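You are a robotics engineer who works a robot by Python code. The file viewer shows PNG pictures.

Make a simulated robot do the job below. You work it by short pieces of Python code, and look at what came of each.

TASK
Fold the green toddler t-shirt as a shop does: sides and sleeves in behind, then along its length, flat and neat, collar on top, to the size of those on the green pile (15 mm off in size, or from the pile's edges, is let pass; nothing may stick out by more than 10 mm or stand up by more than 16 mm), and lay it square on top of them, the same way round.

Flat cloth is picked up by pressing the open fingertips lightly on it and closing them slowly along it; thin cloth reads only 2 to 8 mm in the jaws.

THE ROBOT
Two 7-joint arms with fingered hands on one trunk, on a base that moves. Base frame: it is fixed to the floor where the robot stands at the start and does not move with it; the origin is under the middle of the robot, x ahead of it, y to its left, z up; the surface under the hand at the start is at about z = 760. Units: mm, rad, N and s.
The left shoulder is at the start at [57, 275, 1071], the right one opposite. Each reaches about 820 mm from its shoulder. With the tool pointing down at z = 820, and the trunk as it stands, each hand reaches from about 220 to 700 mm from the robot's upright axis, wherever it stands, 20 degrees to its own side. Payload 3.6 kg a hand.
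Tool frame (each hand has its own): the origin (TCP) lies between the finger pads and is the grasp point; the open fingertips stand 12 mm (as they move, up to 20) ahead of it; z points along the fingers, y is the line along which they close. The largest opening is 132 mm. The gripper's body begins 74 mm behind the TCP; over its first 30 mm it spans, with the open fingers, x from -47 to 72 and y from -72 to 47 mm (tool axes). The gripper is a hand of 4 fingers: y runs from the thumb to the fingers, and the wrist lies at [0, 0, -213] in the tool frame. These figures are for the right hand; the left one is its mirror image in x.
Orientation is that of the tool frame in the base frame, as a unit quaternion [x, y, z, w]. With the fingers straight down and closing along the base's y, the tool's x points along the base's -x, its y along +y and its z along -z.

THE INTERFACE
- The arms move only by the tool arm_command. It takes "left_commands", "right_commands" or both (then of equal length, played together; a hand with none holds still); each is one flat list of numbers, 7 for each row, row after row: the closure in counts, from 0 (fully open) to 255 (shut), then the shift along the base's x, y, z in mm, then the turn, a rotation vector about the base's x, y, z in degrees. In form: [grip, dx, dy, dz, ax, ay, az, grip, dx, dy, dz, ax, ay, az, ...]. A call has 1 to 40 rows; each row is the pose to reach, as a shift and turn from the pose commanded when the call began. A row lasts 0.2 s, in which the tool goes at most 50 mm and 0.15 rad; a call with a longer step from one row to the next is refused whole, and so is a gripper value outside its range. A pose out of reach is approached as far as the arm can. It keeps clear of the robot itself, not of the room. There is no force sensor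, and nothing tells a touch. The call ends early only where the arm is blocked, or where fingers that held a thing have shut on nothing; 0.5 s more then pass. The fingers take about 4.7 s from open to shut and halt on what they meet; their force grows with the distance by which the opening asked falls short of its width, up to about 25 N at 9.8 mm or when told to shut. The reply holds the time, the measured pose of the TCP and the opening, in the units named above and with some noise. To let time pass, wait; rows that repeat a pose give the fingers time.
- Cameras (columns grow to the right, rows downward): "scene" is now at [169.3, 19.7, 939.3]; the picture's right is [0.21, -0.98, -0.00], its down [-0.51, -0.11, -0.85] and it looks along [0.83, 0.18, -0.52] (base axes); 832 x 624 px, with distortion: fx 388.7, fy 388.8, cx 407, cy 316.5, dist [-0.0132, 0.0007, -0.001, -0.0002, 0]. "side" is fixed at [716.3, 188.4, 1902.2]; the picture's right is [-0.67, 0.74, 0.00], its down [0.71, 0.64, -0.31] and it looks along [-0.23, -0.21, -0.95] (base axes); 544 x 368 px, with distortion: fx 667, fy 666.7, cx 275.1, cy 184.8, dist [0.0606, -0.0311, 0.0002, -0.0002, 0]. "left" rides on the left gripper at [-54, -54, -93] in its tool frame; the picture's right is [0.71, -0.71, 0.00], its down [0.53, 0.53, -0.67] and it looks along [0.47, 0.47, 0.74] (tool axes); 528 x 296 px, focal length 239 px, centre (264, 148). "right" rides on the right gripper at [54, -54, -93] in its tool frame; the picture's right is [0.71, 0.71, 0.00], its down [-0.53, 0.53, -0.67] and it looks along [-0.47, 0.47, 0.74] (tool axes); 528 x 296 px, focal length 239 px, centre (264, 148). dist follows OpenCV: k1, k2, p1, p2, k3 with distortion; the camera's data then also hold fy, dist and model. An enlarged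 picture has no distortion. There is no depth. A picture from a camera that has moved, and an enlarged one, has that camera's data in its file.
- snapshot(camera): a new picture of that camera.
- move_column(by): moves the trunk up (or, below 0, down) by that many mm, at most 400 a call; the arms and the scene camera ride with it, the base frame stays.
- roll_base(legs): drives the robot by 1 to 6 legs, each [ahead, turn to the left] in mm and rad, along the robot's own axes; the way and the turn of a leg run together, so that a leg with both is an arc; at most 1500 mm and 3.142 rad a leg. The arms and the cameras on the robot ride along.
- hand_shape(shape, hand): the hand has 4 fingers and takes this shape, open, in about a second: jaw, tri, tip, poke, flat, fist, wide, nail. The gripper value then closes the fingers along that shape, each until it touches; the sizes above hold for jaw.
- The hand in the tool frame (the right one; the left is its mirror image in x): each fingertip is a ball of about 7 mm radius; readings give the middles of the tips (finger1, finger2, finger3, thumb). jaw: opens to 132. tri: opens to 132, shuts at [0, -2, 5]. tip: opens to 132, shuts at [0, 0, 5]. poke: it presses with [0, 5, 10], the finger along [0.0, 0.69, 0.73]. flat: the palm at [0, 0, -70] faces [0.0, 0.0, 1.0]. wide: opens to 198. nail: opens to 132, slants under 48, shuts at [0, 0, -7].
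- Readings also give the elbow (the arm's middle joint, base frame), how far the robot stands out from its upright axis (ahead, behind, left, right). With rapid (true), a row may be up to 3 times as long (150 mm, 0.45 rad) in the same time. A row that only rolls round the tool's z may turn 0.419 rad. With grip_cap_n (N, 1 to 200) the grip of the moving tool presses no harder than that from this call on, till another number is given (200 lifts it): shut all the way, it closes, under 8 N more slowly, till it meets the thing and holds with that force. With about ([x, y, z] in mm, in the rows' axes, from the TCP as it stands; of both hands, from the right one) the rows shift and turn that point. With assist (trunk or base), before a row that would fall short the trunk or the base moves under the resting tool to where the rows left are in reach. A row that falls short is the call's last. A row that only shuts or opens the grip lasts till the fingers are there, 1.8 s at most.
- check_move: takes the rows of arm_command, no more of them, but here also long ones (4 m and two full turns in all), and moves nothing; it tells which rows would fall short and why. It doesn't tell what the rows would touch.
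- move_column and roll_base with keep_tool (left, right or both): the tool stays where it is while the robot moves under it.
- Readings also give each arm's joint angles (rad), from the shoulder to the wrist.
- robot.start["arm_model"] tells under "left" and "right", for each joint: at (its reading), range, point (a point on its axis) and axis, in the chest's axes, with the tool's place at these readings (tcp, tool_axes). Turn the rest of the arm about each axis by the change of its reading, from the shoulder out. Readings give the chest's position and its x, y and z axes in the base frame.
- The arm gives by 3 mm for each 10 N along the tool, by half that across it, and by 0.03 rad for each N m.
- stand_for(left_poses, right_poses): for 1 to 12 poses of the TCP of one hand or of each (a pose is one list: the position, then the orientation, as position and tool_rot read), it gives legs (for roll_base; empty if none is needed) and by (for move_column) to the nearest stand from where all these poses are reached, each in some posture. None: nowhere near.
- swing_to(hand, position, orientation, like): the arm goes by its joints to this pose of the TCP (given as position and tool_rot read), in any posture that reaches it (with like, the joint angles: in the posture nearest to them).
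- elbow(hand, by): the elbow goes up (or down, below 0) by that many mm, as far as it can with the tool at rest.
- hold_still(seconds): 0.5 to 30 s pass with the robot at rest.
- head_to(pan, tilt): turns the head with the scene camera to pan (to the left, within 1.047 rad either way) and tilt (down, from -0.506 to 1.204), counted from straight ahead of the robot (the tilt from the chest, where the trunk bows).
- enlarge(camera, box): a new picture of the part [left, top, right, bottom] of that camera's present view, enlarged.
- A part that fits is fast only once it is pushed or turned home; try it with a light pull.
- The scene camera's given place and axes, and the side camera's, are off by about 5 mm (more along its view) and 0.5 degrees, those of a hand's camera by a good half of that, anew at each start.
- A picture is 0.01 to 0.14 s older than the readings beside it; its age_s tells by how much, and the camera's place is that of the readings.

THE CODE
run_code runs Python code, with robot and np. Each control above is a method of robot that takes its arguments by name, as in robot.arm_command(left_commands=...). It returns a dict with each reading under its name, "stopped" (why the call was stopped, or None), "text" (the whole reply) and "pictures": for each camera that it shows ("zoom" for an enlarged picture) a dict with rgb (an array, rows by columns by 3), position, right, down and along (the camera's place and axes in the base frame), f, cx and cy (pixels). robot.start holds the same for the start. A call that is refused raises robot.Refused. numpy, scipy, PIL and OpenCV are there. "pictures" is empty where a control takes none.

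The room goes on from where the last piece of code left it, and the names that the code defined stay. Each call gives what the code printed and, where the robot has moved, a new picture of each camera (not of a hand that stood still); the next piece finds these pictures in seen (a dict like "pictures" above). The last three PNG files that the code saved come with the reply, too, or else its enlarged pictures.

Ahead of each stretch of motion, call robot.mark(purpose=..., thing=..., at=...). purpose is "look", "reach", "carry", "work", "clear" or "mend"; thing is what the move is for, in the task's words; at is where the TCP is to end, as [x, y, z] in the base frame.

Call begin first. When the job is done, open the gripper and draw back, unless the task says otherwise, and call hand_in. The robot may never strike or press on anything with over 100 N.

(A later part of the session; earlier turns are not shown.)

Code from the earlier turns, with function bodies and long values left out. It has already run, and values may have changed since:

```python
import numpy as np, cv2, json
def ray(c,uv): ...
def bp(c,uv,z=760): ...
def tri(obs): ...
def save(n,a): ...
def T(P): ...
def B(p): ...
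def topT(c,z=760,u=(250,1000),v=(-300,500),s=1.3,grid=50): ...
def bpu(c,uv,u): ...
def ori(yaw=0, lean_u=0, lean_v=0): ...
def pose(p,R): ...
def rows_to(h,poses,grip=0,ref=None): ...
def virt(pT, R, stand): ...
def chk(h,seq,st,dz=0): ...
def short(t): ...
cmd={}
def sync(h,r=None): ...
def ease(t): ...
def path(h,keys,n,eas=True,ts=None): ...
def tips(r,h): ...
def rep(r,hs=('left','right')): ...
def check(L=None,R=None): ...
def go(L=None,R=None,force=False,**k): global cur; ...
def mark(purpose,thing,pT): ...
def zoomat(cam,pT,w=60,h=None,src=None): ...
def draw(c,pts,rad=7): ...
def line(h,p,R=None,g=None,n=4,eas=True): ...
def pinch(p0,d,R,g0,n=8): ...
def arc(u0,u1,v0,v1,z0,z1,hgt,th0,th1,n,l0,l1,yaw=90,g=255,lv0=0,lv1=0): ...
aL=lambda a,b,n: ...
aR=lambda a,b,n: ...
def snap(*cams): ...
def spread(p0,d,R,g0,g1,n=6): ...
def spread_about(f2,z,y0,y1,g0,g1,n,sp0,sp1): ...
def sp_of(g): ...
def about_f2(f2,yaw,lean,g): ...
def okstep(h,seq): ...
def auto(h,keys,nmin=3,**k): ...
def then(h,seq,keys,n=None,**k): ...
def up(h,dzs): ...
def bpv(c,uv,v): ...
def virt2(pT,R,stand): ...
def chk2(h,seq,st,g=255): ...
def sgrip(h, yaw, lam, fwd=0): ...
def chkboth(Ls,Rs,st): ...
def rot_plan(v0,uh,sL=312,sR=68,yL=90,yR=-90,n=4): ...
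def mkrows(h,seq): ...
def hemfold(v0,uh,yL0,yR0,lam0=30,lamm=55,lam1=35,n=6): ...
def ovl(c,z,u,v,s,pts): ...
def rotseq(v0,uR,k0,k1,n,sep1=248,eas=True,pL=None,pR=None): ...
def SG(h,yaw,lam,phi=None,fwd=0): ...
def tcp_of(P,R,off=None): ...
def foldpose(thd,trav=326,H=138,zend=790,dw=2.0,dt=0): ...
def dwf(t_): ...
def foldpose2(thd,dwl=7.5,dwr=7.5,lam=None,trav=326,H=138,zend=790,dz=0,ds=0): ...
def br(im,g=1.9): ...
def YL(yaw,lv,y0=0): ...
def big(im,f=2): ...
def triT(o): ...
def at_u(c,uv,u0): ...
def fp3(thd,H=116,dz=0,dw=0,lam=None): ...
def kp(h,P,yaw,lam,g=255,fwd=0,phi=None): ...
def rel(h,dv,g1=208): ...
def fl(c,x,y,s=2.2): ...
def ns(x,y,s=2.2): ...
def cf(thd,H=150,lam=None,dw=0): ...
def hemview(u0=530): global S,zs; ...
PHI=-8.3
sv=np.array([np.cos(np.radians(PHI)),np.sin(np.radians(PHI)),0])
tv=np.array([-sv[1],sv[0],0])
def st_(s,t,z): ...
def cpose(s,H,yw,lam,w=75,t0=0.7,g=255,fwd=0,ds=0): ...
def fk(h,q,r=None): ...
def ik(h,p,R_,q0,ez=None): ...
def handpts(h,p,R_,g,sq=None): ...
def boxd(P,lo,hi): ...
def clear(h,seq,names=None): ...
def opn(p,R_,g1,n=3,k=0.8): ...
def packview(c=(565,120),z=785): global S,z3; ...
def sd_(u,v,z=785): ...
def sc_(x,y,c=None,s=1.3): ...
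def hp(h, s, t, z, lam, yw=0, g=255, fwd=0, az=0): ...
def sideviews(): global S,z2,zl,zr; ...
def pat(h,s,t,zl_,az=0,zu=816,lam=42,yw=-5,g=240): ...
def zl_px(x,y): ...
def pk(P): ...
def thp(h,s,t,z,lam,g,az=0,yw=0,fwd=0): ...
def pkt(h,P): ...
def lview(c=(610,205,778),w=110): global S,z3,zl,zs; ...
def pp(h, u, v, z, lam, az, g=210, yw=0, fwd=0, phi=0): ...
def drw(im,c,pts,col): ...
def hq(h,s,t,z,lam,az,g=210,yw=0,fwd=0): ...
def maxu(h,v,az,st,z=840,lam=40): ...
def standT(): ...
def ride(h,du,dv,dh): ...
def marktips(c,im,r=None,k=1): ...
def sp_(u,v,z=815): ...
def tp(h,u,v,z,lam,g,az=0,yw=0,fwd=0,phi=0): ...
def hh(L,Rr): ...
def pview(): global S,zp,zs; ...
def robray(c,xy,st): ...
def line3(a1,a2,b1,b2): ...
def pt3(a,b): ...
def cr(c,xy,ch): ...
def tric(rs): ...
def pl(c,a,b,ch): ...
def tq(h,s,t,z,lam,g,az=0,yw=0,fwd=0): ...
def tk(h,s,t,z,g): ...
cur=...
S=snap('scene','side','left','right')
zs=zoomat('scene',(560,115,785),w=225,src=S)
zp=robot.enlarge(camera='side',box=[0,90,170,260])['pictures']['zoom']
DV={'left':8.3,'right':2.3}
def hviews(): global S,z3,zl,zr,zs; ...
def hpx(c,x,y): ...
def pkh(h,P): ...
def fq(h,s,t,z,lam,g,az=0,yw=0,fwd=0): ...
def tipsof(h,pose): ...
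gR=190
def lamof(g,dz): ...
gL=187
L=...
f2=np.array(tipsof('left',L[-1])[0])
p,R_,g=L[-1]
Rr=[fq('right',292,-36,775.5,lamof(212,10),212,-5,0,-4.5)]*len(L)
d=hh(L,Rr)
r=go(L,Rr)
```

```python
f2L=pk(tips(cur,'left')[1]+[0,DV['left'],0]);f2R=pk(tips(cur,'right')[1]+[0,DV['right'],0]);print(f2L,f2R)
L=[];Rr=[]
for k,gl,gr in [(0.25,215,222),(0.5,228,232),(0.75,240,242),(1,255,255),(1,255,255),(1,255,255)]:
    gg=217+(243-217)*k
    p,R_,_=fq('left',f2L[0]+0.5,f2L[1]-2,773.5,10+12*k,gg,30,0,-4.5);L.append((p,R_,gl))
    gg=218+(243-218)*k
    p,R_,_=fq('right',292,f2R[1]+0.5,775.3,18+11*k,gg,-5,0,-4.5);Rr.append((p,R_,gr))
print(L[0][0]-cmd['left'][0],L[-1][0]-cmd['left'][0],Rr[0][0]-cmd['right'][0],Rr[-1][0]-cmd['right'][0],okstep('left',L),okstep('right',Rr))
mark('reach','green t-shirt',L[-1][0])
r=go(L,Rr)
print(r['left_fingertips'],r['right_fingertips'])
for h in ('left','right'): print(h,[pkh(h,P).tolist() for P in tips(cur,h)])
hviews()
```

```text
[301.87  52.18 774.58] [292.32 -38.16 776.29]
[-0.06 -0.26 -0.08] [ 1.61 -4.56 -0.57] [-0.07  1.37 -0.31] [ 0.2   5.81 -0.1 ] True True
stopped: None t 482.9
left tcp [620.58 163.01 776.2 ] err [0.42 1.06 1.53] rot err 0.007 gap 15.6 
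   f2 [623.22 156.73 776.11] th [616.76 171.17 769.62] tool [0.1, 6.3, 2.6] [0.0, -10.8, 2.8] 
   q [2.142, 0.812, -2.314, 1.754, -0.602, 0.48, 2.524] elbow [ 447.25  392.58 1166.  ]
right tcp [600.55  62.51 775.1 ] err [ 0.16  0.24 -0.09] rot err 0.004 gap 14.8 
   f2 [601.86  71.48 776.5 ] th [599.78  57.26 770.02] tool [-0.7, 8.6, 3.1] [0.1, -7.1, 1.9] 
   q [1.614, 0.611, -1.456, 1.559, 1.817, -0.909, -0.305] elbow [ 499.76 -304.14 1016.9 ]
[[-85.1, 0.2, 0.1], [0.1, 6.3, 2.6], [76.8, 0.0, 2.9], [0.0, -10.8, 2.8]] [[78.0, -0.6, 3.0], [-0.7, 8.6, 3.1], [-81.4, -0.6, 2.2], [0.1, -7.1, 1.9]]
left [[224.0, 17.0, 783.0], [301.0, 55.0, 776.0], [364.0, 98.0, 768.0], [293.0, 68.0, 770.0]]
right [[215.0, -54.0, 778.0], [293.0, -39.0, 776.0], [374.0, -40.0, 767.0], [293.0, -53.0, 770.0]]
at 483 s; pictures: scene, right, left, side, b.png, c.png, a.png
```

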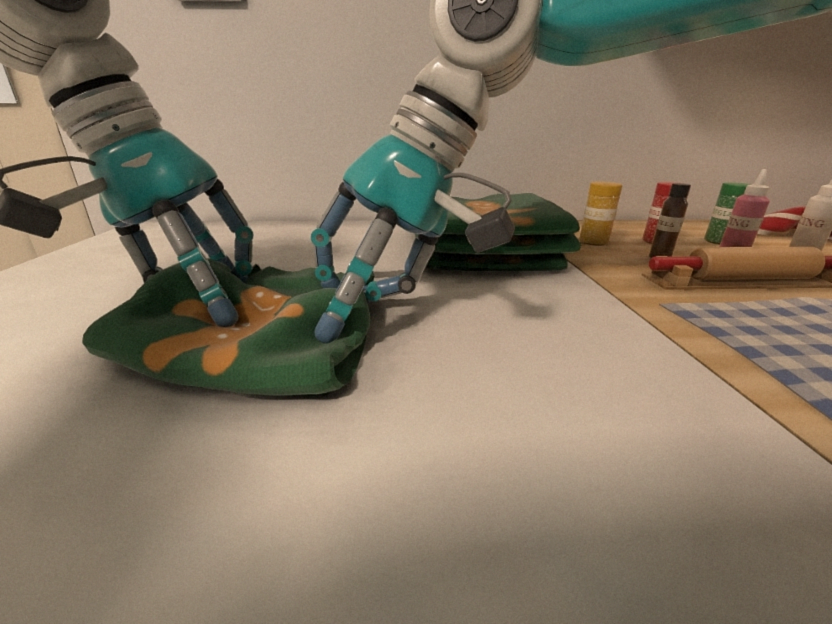

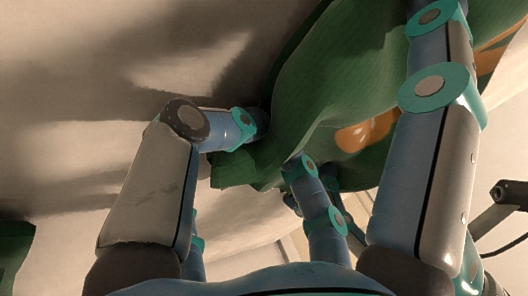

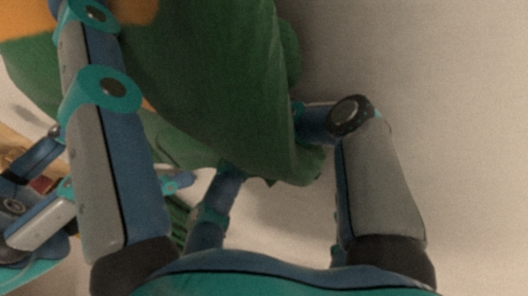

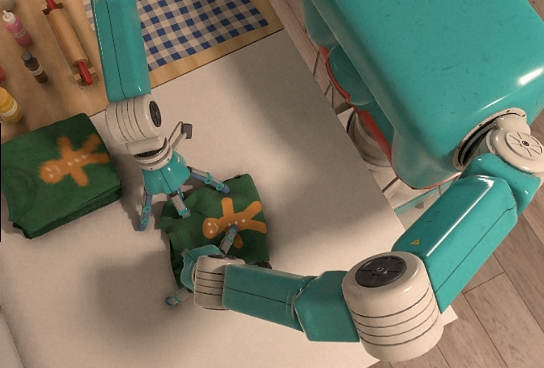

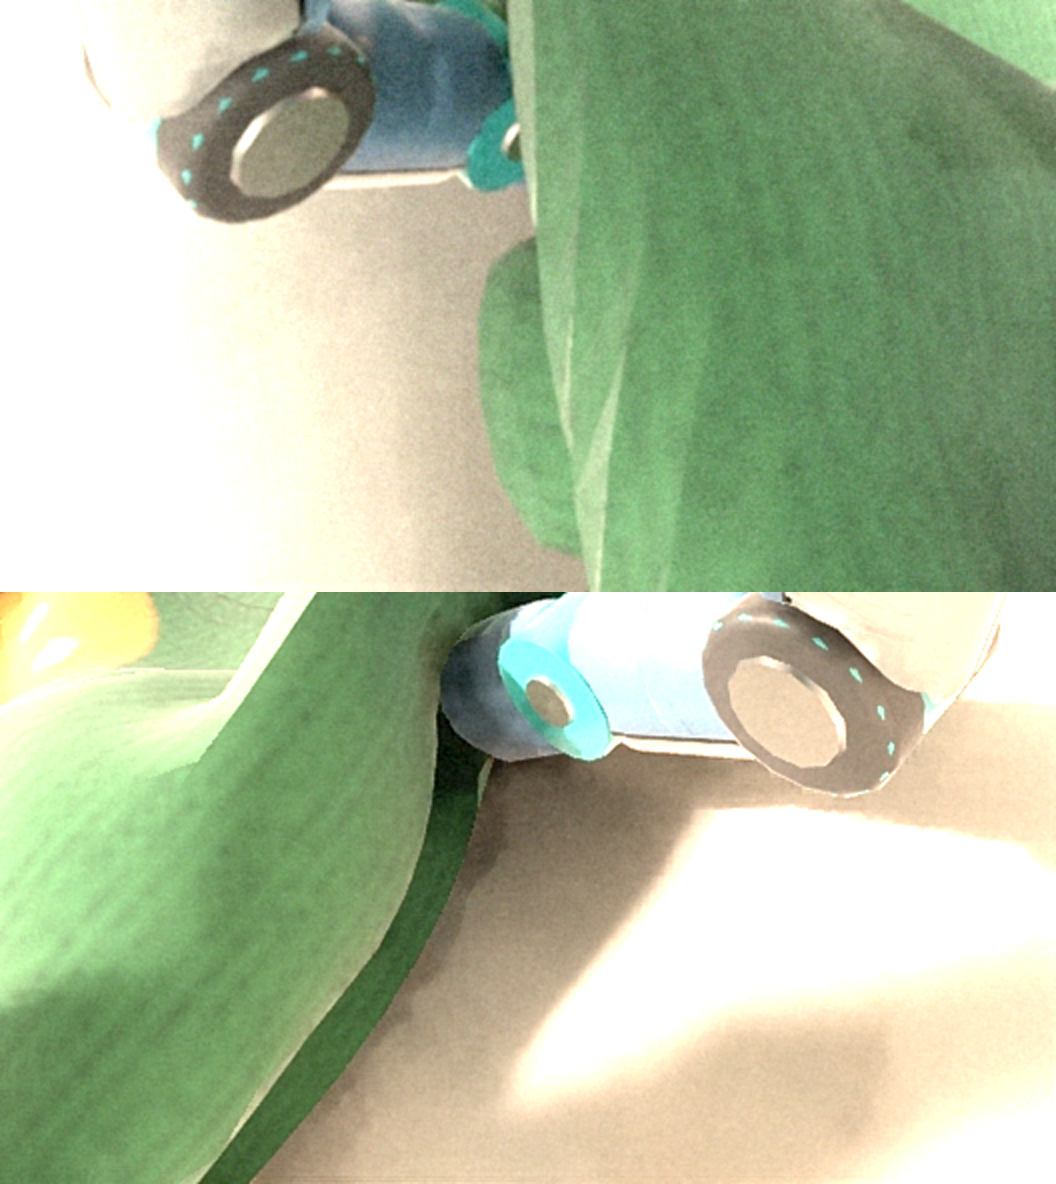

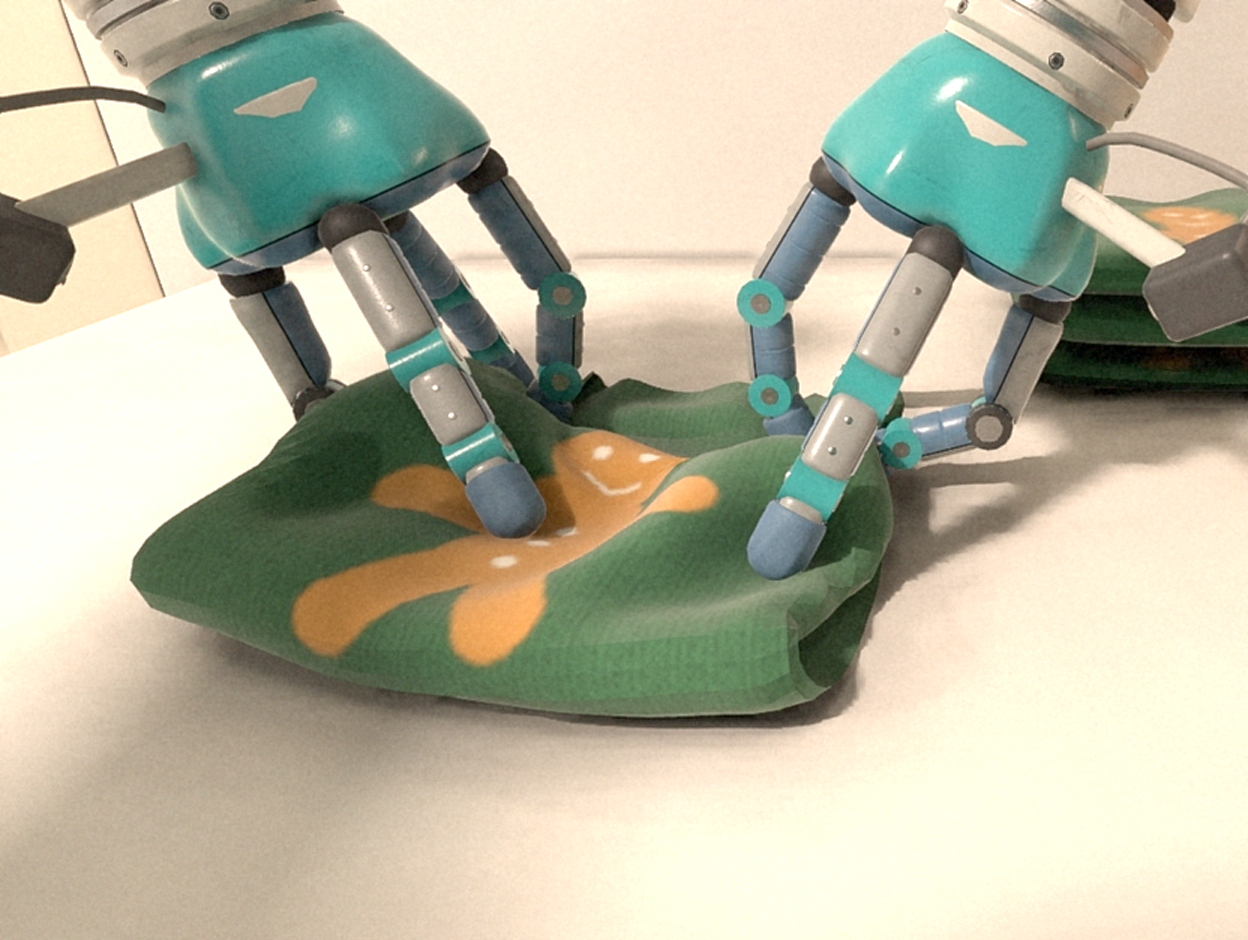

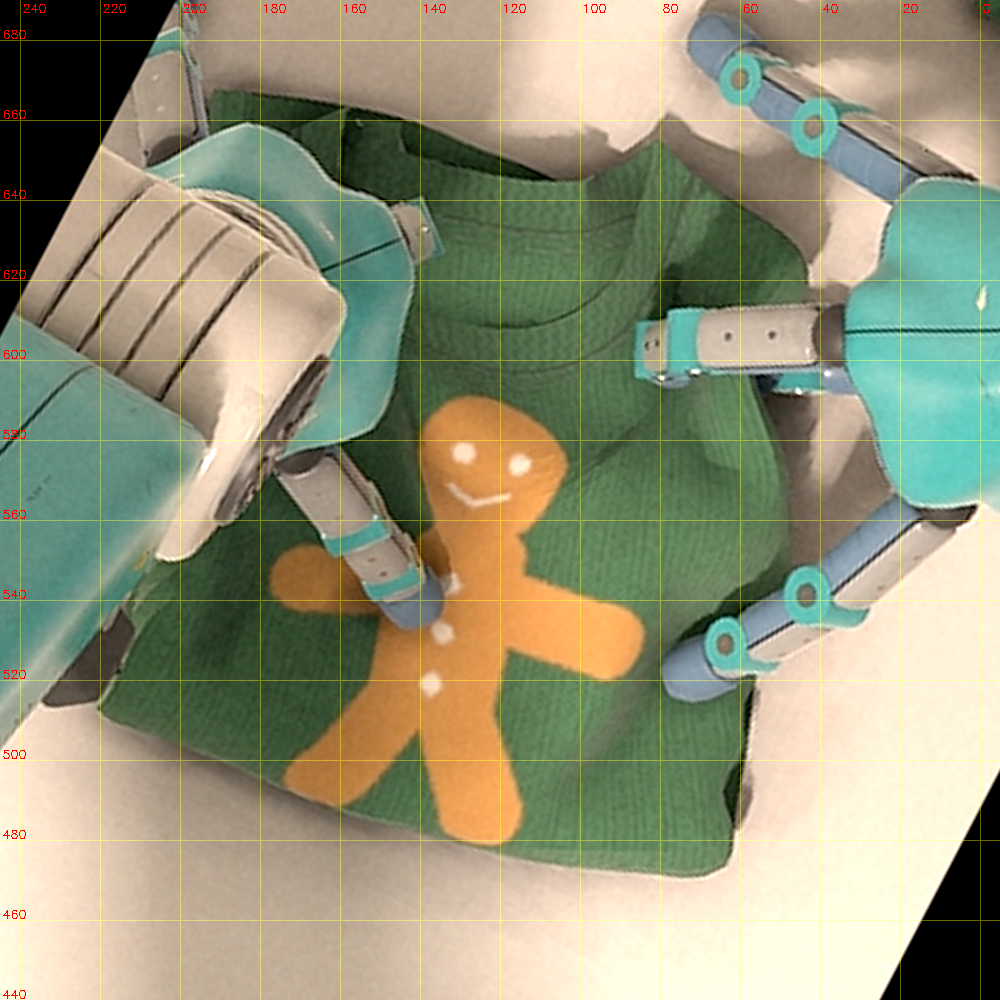

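```python
def RQ(h,lam,az,yw=0,fwd=0,phi=None):
    return SG(h,180-yw if h=='left' else yw,lam,(PHI if phi is None else phi)+(az if h=='left' else -az),fwd)
pL0=cmd['left'][0].copy();pR0=cmd['right'][0].copy()
L=path('left',[(pL0+[0,0,10],RQ('left',26,30,0,-4.5),255),(pL0+[0,0,32],RQ('left',36,30,0,-3),255)],6)
Rr=path('right',[(pR0+[0,0,10],RQ('right',31,-5,0,-4.5),255),(pR0+[0,0,32],RQ('right',37,-3,0,-3),255)],6)
cR=clear('right',Rr,['pile0','pile1','pile2']);print(cR);assert cR['pile2'][0]>10
mark('carry','green t-shirt',Rr[-1][0])
r=go(L,Rr)
print(r['left_fingertips'],r['right_fingertips'])
hviews()
save('b.png',np.vstack([big(br(np.ascontiguousarray(S['left']['rgb'][::-1,::-1]),2.3),2),big(br(np.ascontiguousarray(S['right']['rgb'][::-1,::-1]),2.3),2)]))
```

```text
{'pile1': (35.3, 0), 'pile2': (28.1, 0)}
stopped: None t 484.6
left tcp [620.12 161.67 806.8 ] err [-0.05 -0.28  0.13] rot err 0.004 gap 13.7 
   f2 [622.72 155.57 808.39] th [617.91 167.11 798.2 ] tool [0.1, 6.3, 2.6] [0.4, -9.8, 3.5] 
   q [2.07, 1.018, -2.203, 1.878, -0.599, 0.339, 2.396] elbow [ 424.78  452.51 1154.1 ]
right tcp [601.01  63.   805.6 ] err [ 0.62  0.73 -1.59] rot err 0.002 gap 14.4 
   f2 [602.67  71.62 808.26] th [600.18  58.54 799.82] tool [-0.7, 8.6, 3.1] [0.1, -7.1, 1.9] 
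   q [1.604, 0.702, -1.426, 1.67, 1.801, -0.782, -0.255] elbow [ 494.1 -331.9 1024.1]
[[-85.1, 0.2, 0.1], [0.1, 6.3, 2.6], [76.0, -0.2, 3.8], [0.4, -9.8, 3.5]] [[76.6, 0.0, 4.3], [-0.7, 8.6, 3.1], [-81.4, -0.6, 2.2], [0.1, -7.1, 1.9]]
at 485 s; pictures: scene, right, left, side, c.png, a.png, b.png
```

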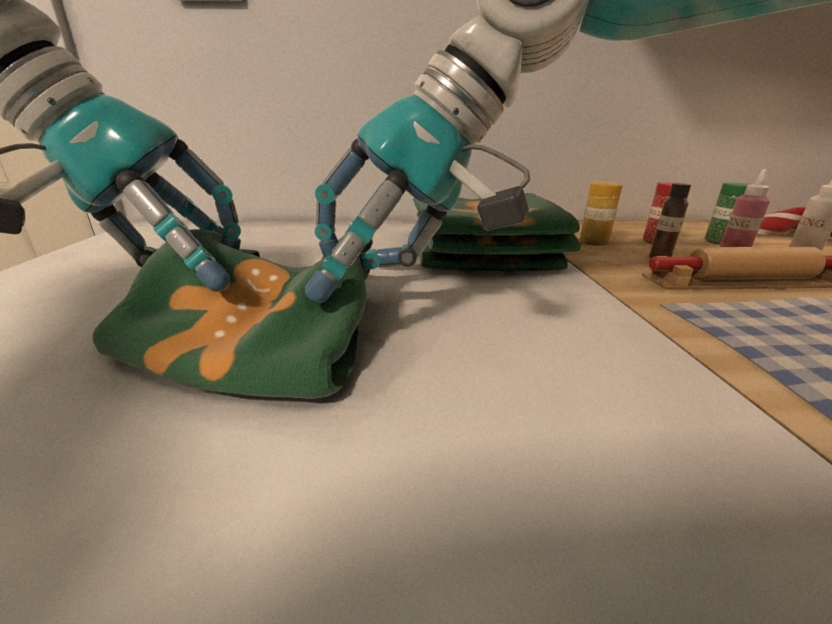

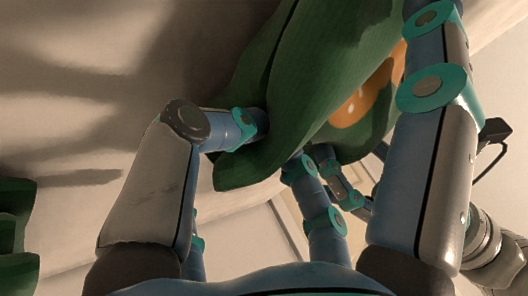

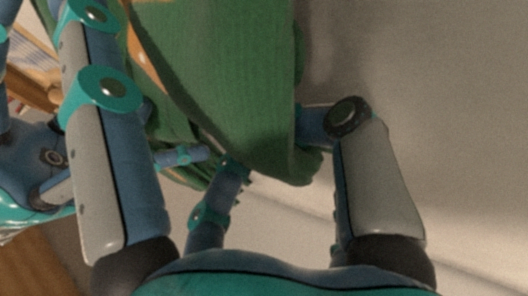

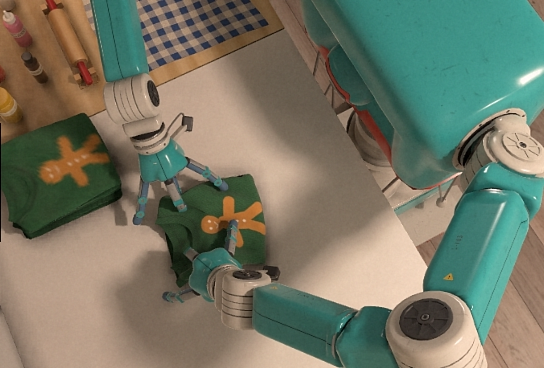

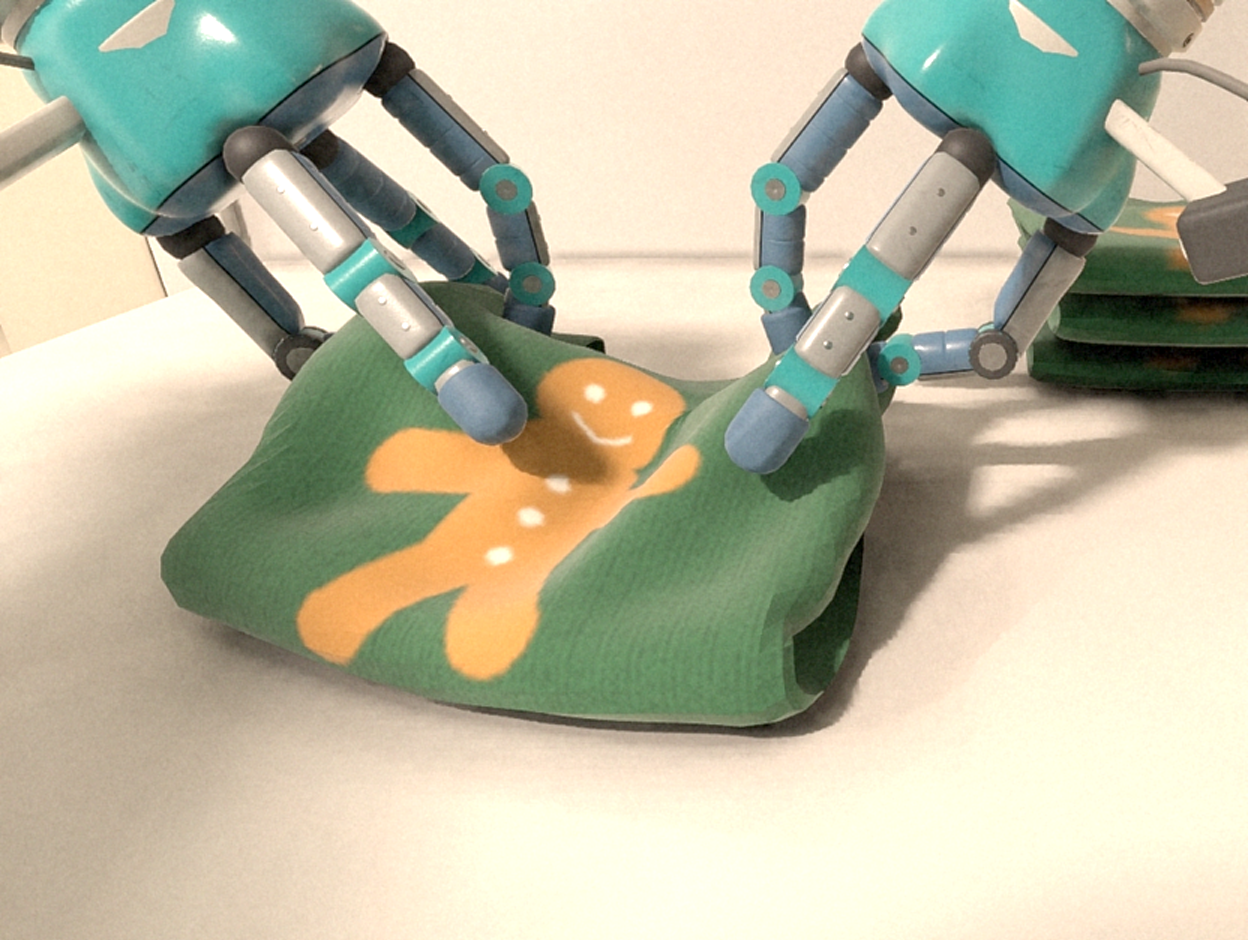

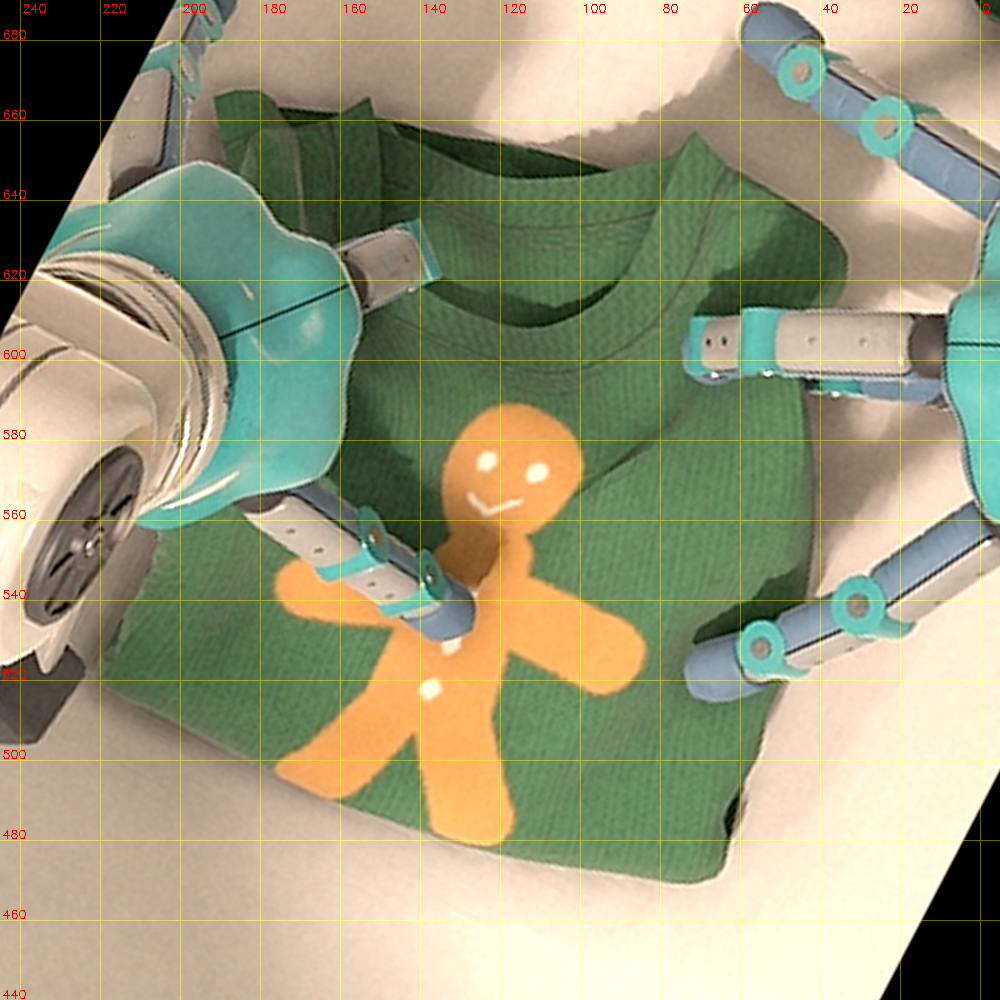

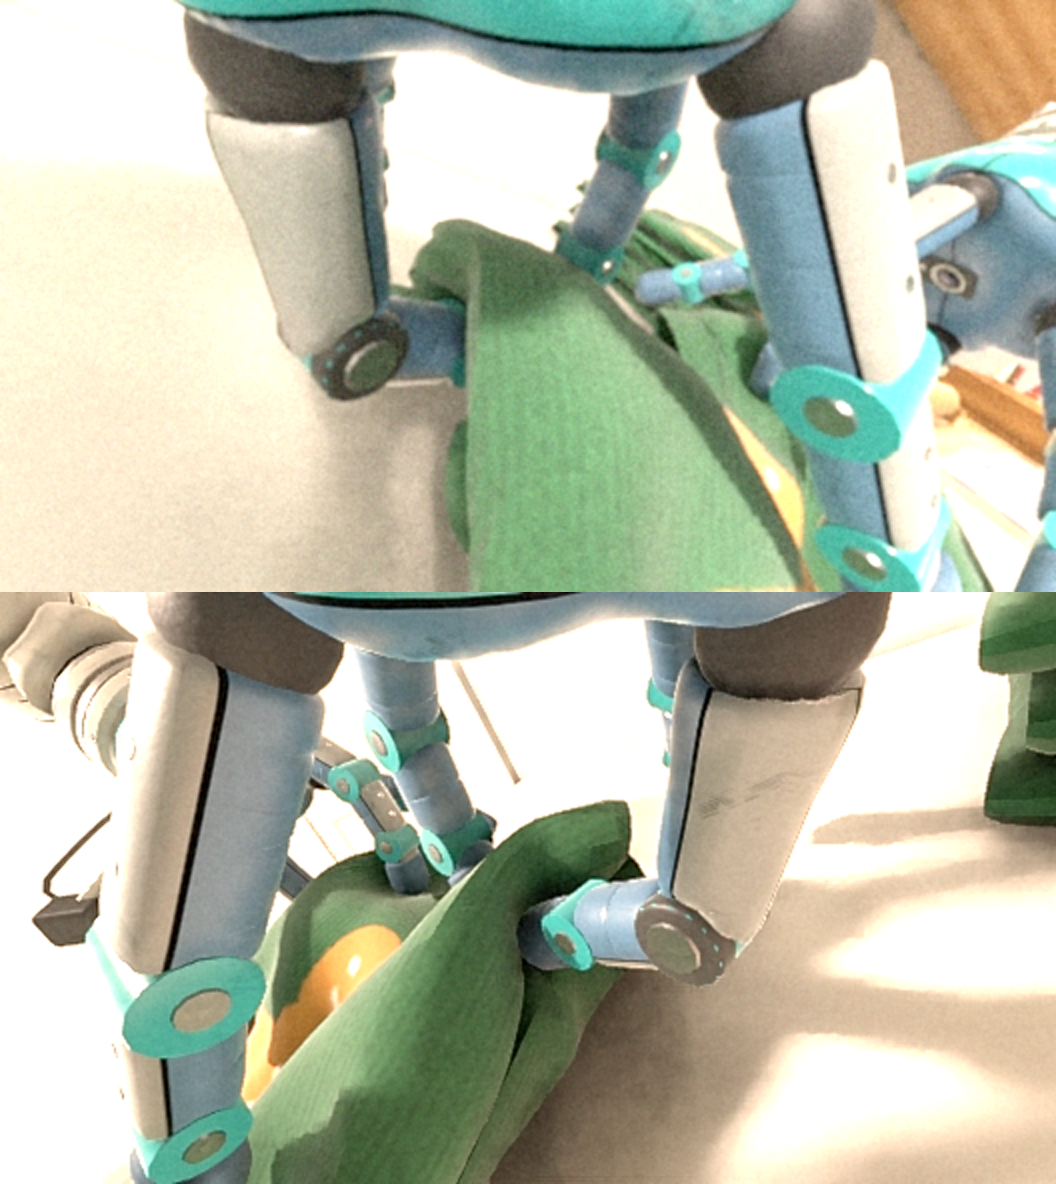

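```python
zr=robot.enlarge(camera='right',box=[150,0,350,200])['pictures']['zoom']
zl=robot.enlarge(camera='left',box=[230,0,430,200])['pictures']['zoom']
save('a.png',big(br(np.ascontiguousarray(zr['rgb'][::-1,::-1]),3.2),2.4))
save('b.png',big(br(np.ascontiguousarray(zl['rgb'][::-1,::-1]),2.6),2.4))
zs2=zoomat('scene',(590,55,785),w=60,src=S);save('c.png',big(br(zs2['rgb'],2.4),1.3))
c=S['right']
for xy in [(640,870),(615,972),(575,1050),(530,1120),(490,1180)]:
    print(xy,[pkh('right',T(bp(c,hpx(c,xy[0],xy[1]-592),z)))[:2].tolist() for z in (762,775,790)])
c=S['left']
for xy in [(412,280),(465,422),(447,470),(467,545)]:
    print(xy,[pkh('left',T(bp(c,hpx(c,xy[0],xy[1]),z)))[:2].tolist() for z in (762,775,790,800)])
```

```text
(640, 870) [[373.0, 3.0], [355.0, -19.0], [333.0, -45.0]]
(615, 972) [[316.0, -34.0], [305.0, -51.0], [294.0, -70.0]]
(575, 1050) [[286.0, -46.0], [280.0, -61.0], [273.0, -78.0]]
(530, 1120) [[264.0, -51.0], [261.0, -65.0], [258.0, -82.0]]
(490, 1180) [[248.0, -55.0], [248.0, -69.0], [248.0, -85.0]]
(412, 280) [[391.0, 59.0], [365.0, 67.0], [334.0, 77.0], [314.0, 84.0]]
(465, 422) [[306.0, 52.0], [292.0, 62.0], [275.0, 73.0], [264.0, 80.0]]
(447, 470) [[287.0, 62.0], [275.0, 70.0], [262.0, 79.0], [253.0, 85.0]]
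(467, 545) [[266.0, 61.0], [257.0, 69.0], [247.0, 79.0], [240.0, 85.0]]
at 485 s; pictures: a.png, b.png, c.png
```

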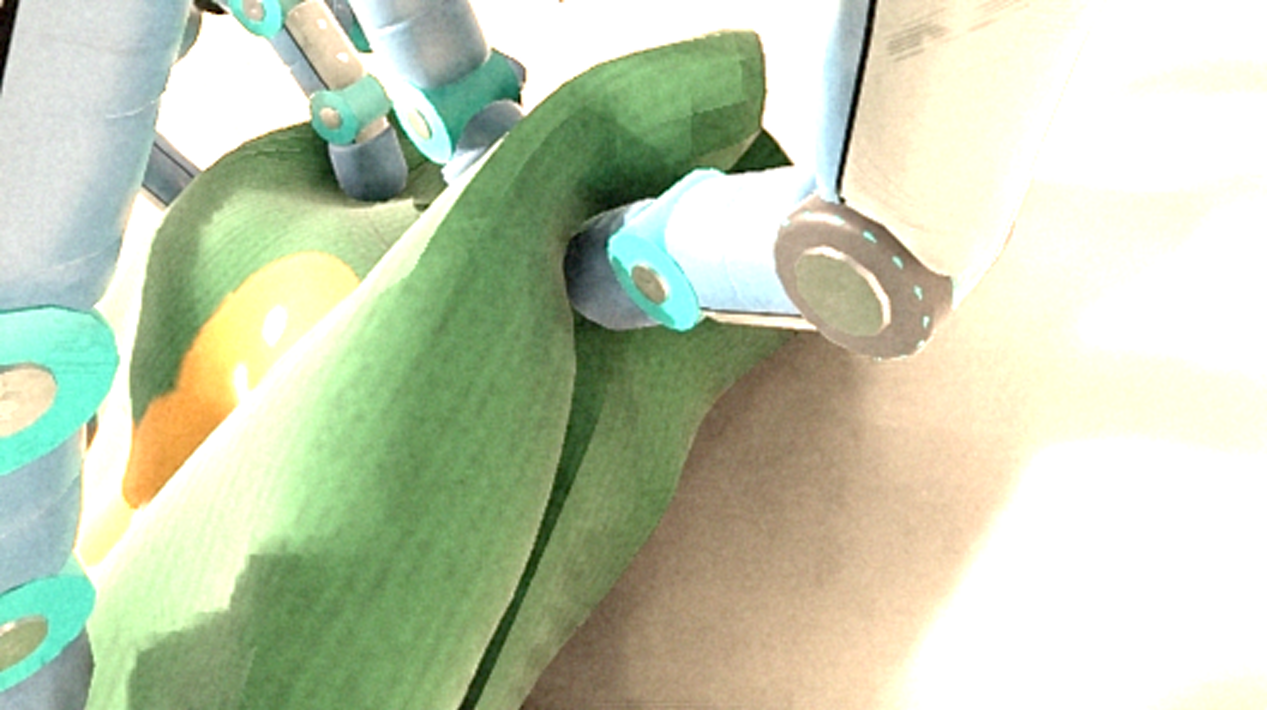

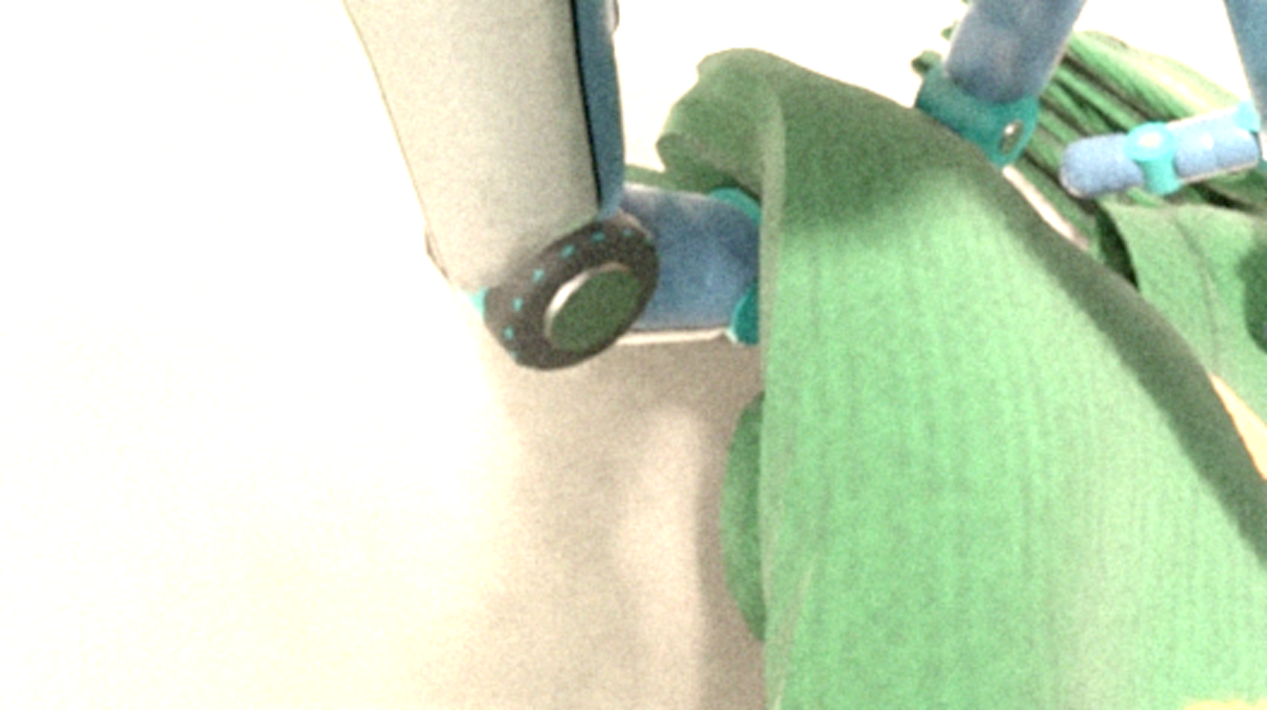

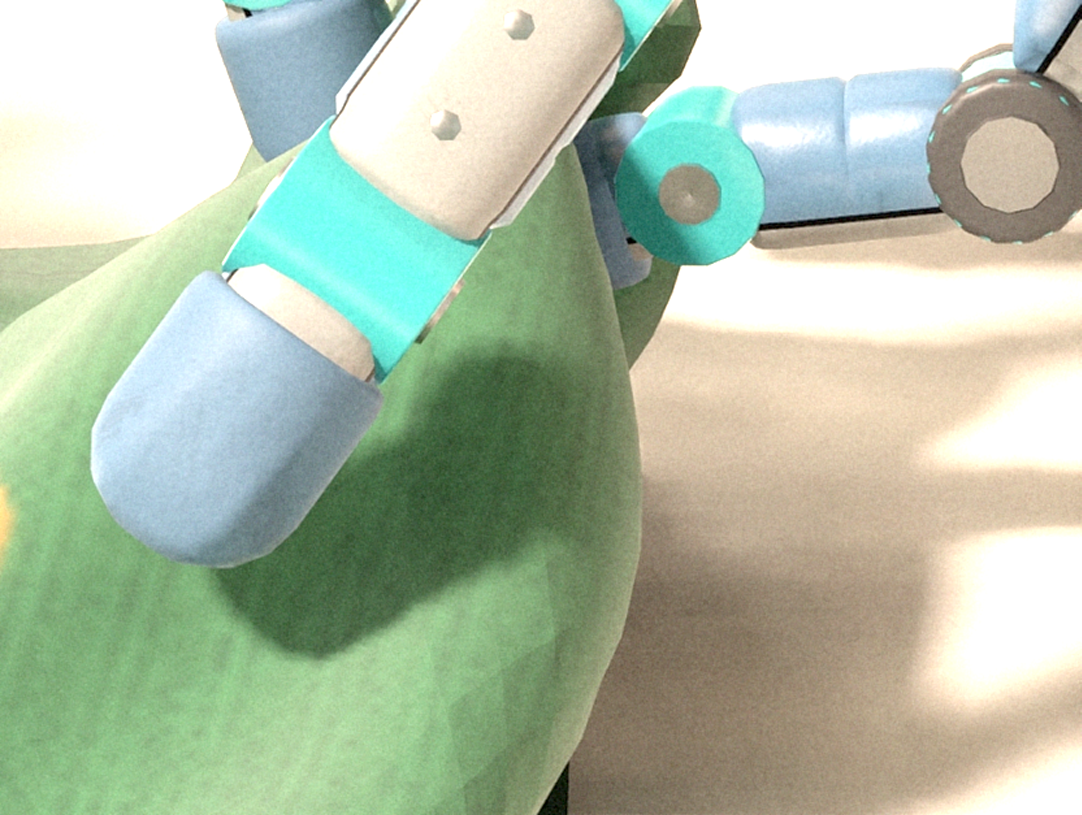

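```python
DV={'left':9.0,'right':2.2};DU={'left':-1.5,'right':-0.8}
aL=cmd['left'][0]+[DU['left'],DV['left'],0];aR=cmd['right'][0]+[DU['right'],DV['right'],0]
mid0=(aL+aR)/2;dvec=aL-aR;W0=np.hypot(*dvec[:2]);ph0=-np.degrees(np.arctan2(dvec[0],dvec[1]));print(mid0,W0,ph0)
def two(u,v,z,ph,lam=42,azL=33,azR=13,yw=0,fwd=0,W=None,g=255):
    W=W or W0;t_=np.array([-np.sin(np.radians(ph)),np.cos(np.radians(ph)),0]);m=np.array([u,v,z],float)
    return [(m+sg*t_*W/2-[DU[h],DV[h],0],RQ(h,lam,a,yw,fwd,ph+1.5),g) for h,sg,a in (('left',1,azL),('right',-1,azR))]
K=[two(604,116,860,ph0,39,30,0,0,0),two(600,95,902,ph0+1.5,41,30,3,0,2),two(606,0,912,-3,42,31,7,0,3),two(618,-87,912,0,42,31,9,0,3)]
n=20
L=path('left',[k[0] for k in K],n);Rr=path('right',[k[1] for k in K],n,ts=None)
# same timing for both hands
def both(K,n,**k):
    P=np.array([(cmd['left'][0]+cmd['right'][0])/2]+[(a[0]+b[0])/2 for a,b in K]);d=np.linalg.norm(np.diff(P,axis=0),axis=1)+1e-3;ts=np.cumsum(d)/d.sum()
    return path('left',[q[0] for q in K],n,ts=ts,**k),path('right',[q[1] for q in K],n,ts=ts,**k)
L,Rr=both(K,n)
print([round(np.linalg.norm(a[0]-b[0]),1) for a,b in zip(L,Rr)])
nm=['pile0','pile1','pile2','jar','vanilla','pin','pink','shelf','wall']
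print(clear('right',Rr,nm),clear('left',L,nm),hh(L,Rr),okstep('left',L),okstep('right',Rr));print(check(L,Rr))
K2=[two(690,-87,905,0,42,31,10,-2,3),two(755,-87,885,0,42,32,11,-6,2),two(795,-87,862,0,42,32,12,-10,1),two(815,-87,843,0,42,32,12,-12,0)]
cm=dict(cmd);cmd['left'],cmd['right']=L[-1],Rr[-1];L2,R2=both(K2,14);cmd.update(cm)
print(clear('right',R2,nm),clear('left',L2,nm),hh(L2,R2));print(check(L+L2,Rr+R2))
o=two(815,-87,843,0,42,32,12,-12,0,g=195);print(hh([o[0]],[o[1]]),clear('right',[o[1]],nm))
```

```text
[609.13 117.72 806.93] 108.17147096319138 -10.157055350856398
[np.float64(101.7), np.float64(101.7), np.float64(101.7), np.float64(101.7), np.float64(101.6), np.float64(101.5), np.float64(101.5), np.float64(101.6), np.float64(101.7), np.float64(101.6), np.float64(101.5), np.float64(101.5), np.float64(101.4), np.float64(101.4), np.float64(101.4), np.float64(101.4), np.float64(101.4), np.float64(101.4), np.float64(101.4), np.float64(101.4)]
{'pile2': (32.1, 0)} {} 32.685848983606405 True True
every row is in reach
{'pile1': (26.0, 13), 'pile2': (3.1, 13), 'shelf': (14.8, 6), 'jar': (9.4, 13)} {'pile1': (24.8, 13), 'pile2': (2.3, 13)} 11.762875590376673
every row is in reach
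8.872851941472614 {'pile0': (37.6, 0), 'pile1': (17.6, 0), 'pile2': (-5.4, 0), 'wall': (34.4, 0), 'jar': (5.9, 0)}
at 485 s; pictures: scene, side
```

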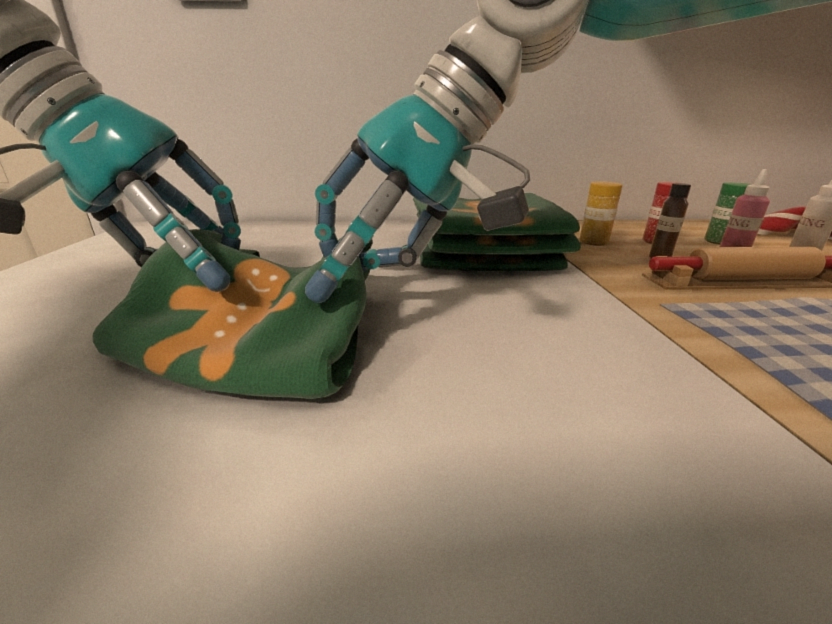

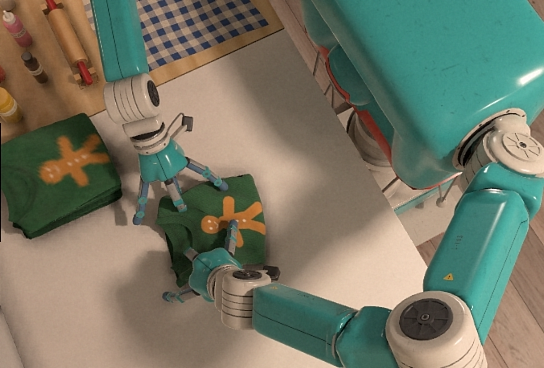

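```python
W1=W0+2
K=[two(604,116,860,ph0,39,30,0,0,0,W=W0+1),two(600,95,902,ph0+1.5,41,30,3,0,2,W=W1),two(606,0,912,-3,42,31,7,0,3,W=W1),two(622,-87,912,0,42,31,9,0,3,W=W1)]
L,Rr=both(K,20)
cR=clear('right',Rr,nm);print(cR);assert min(v[0] for v in cR.values())>10
mark('carry','green t-shirt',Rr[-1][0])
r=go(L,Rr)
def cviews(c=(690,-88,840),w=170):
    global S,zs,zp
    S=snap('scene','side','left','right')
    zs=zoomat('scene',c,w=w,src=S)
    save('c.png',big(br(zs['rgb'],1.8),1.4))
    save('b.png',np.vstack([big(br(np.ascontiguousarray(S['left']['rgb'][::-1,::-1]),2.3),2),big(br(np.ascontiguousarray(S['right']['rgb'][::-1,::-1]),2.3),2)]))
    zp=robot.enlarge(camera='side',box=[0,70,210,250])['pictures']['zoom']
    save('a.png',big(br(zp['rgb'],1.8),2.3))
cviews((622,-88,845),w=200)
```

```text
{'pile2': (32.1, 0)}
stopped: None t 490.0
left tcp [623.45 -40.84 911.7 ] err [-0.05  0.08 -0.3 ] rot err 0.009 gap 12.9 
   f2 [626.75 -46.4  913.65] th [621.51 -36.26 902.55] tool [-0.1, 6.1, 2.9] [0.4, -9.8, 3.5] 
   q [2.552, 0.438, -2.304, 1.761, -0.283, 0.07, 2.859] elbow [ 394.05  249.3  1252.1 ]
right tcp [ 622.95 -143.74  910.9 ] err [ 0.15  0.55 -1.1 ] rot err 0.003 gap 14.4 
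   f2 [ 624.58 -135.41  914.37] th [ 622.52 -148.1   905.9 ] tool [-0.7, 8.6, 3.1] [0.1, -6.6, 0.8] 
   q [1.506, 1.316, -1.204, 1.843, 2.147, -0.953, -0.712] elbow [ 390.46 -487.24 1064.1 ]
at 490 s; pictures: scene, right, left, side, c.png, b.png, a.png
```

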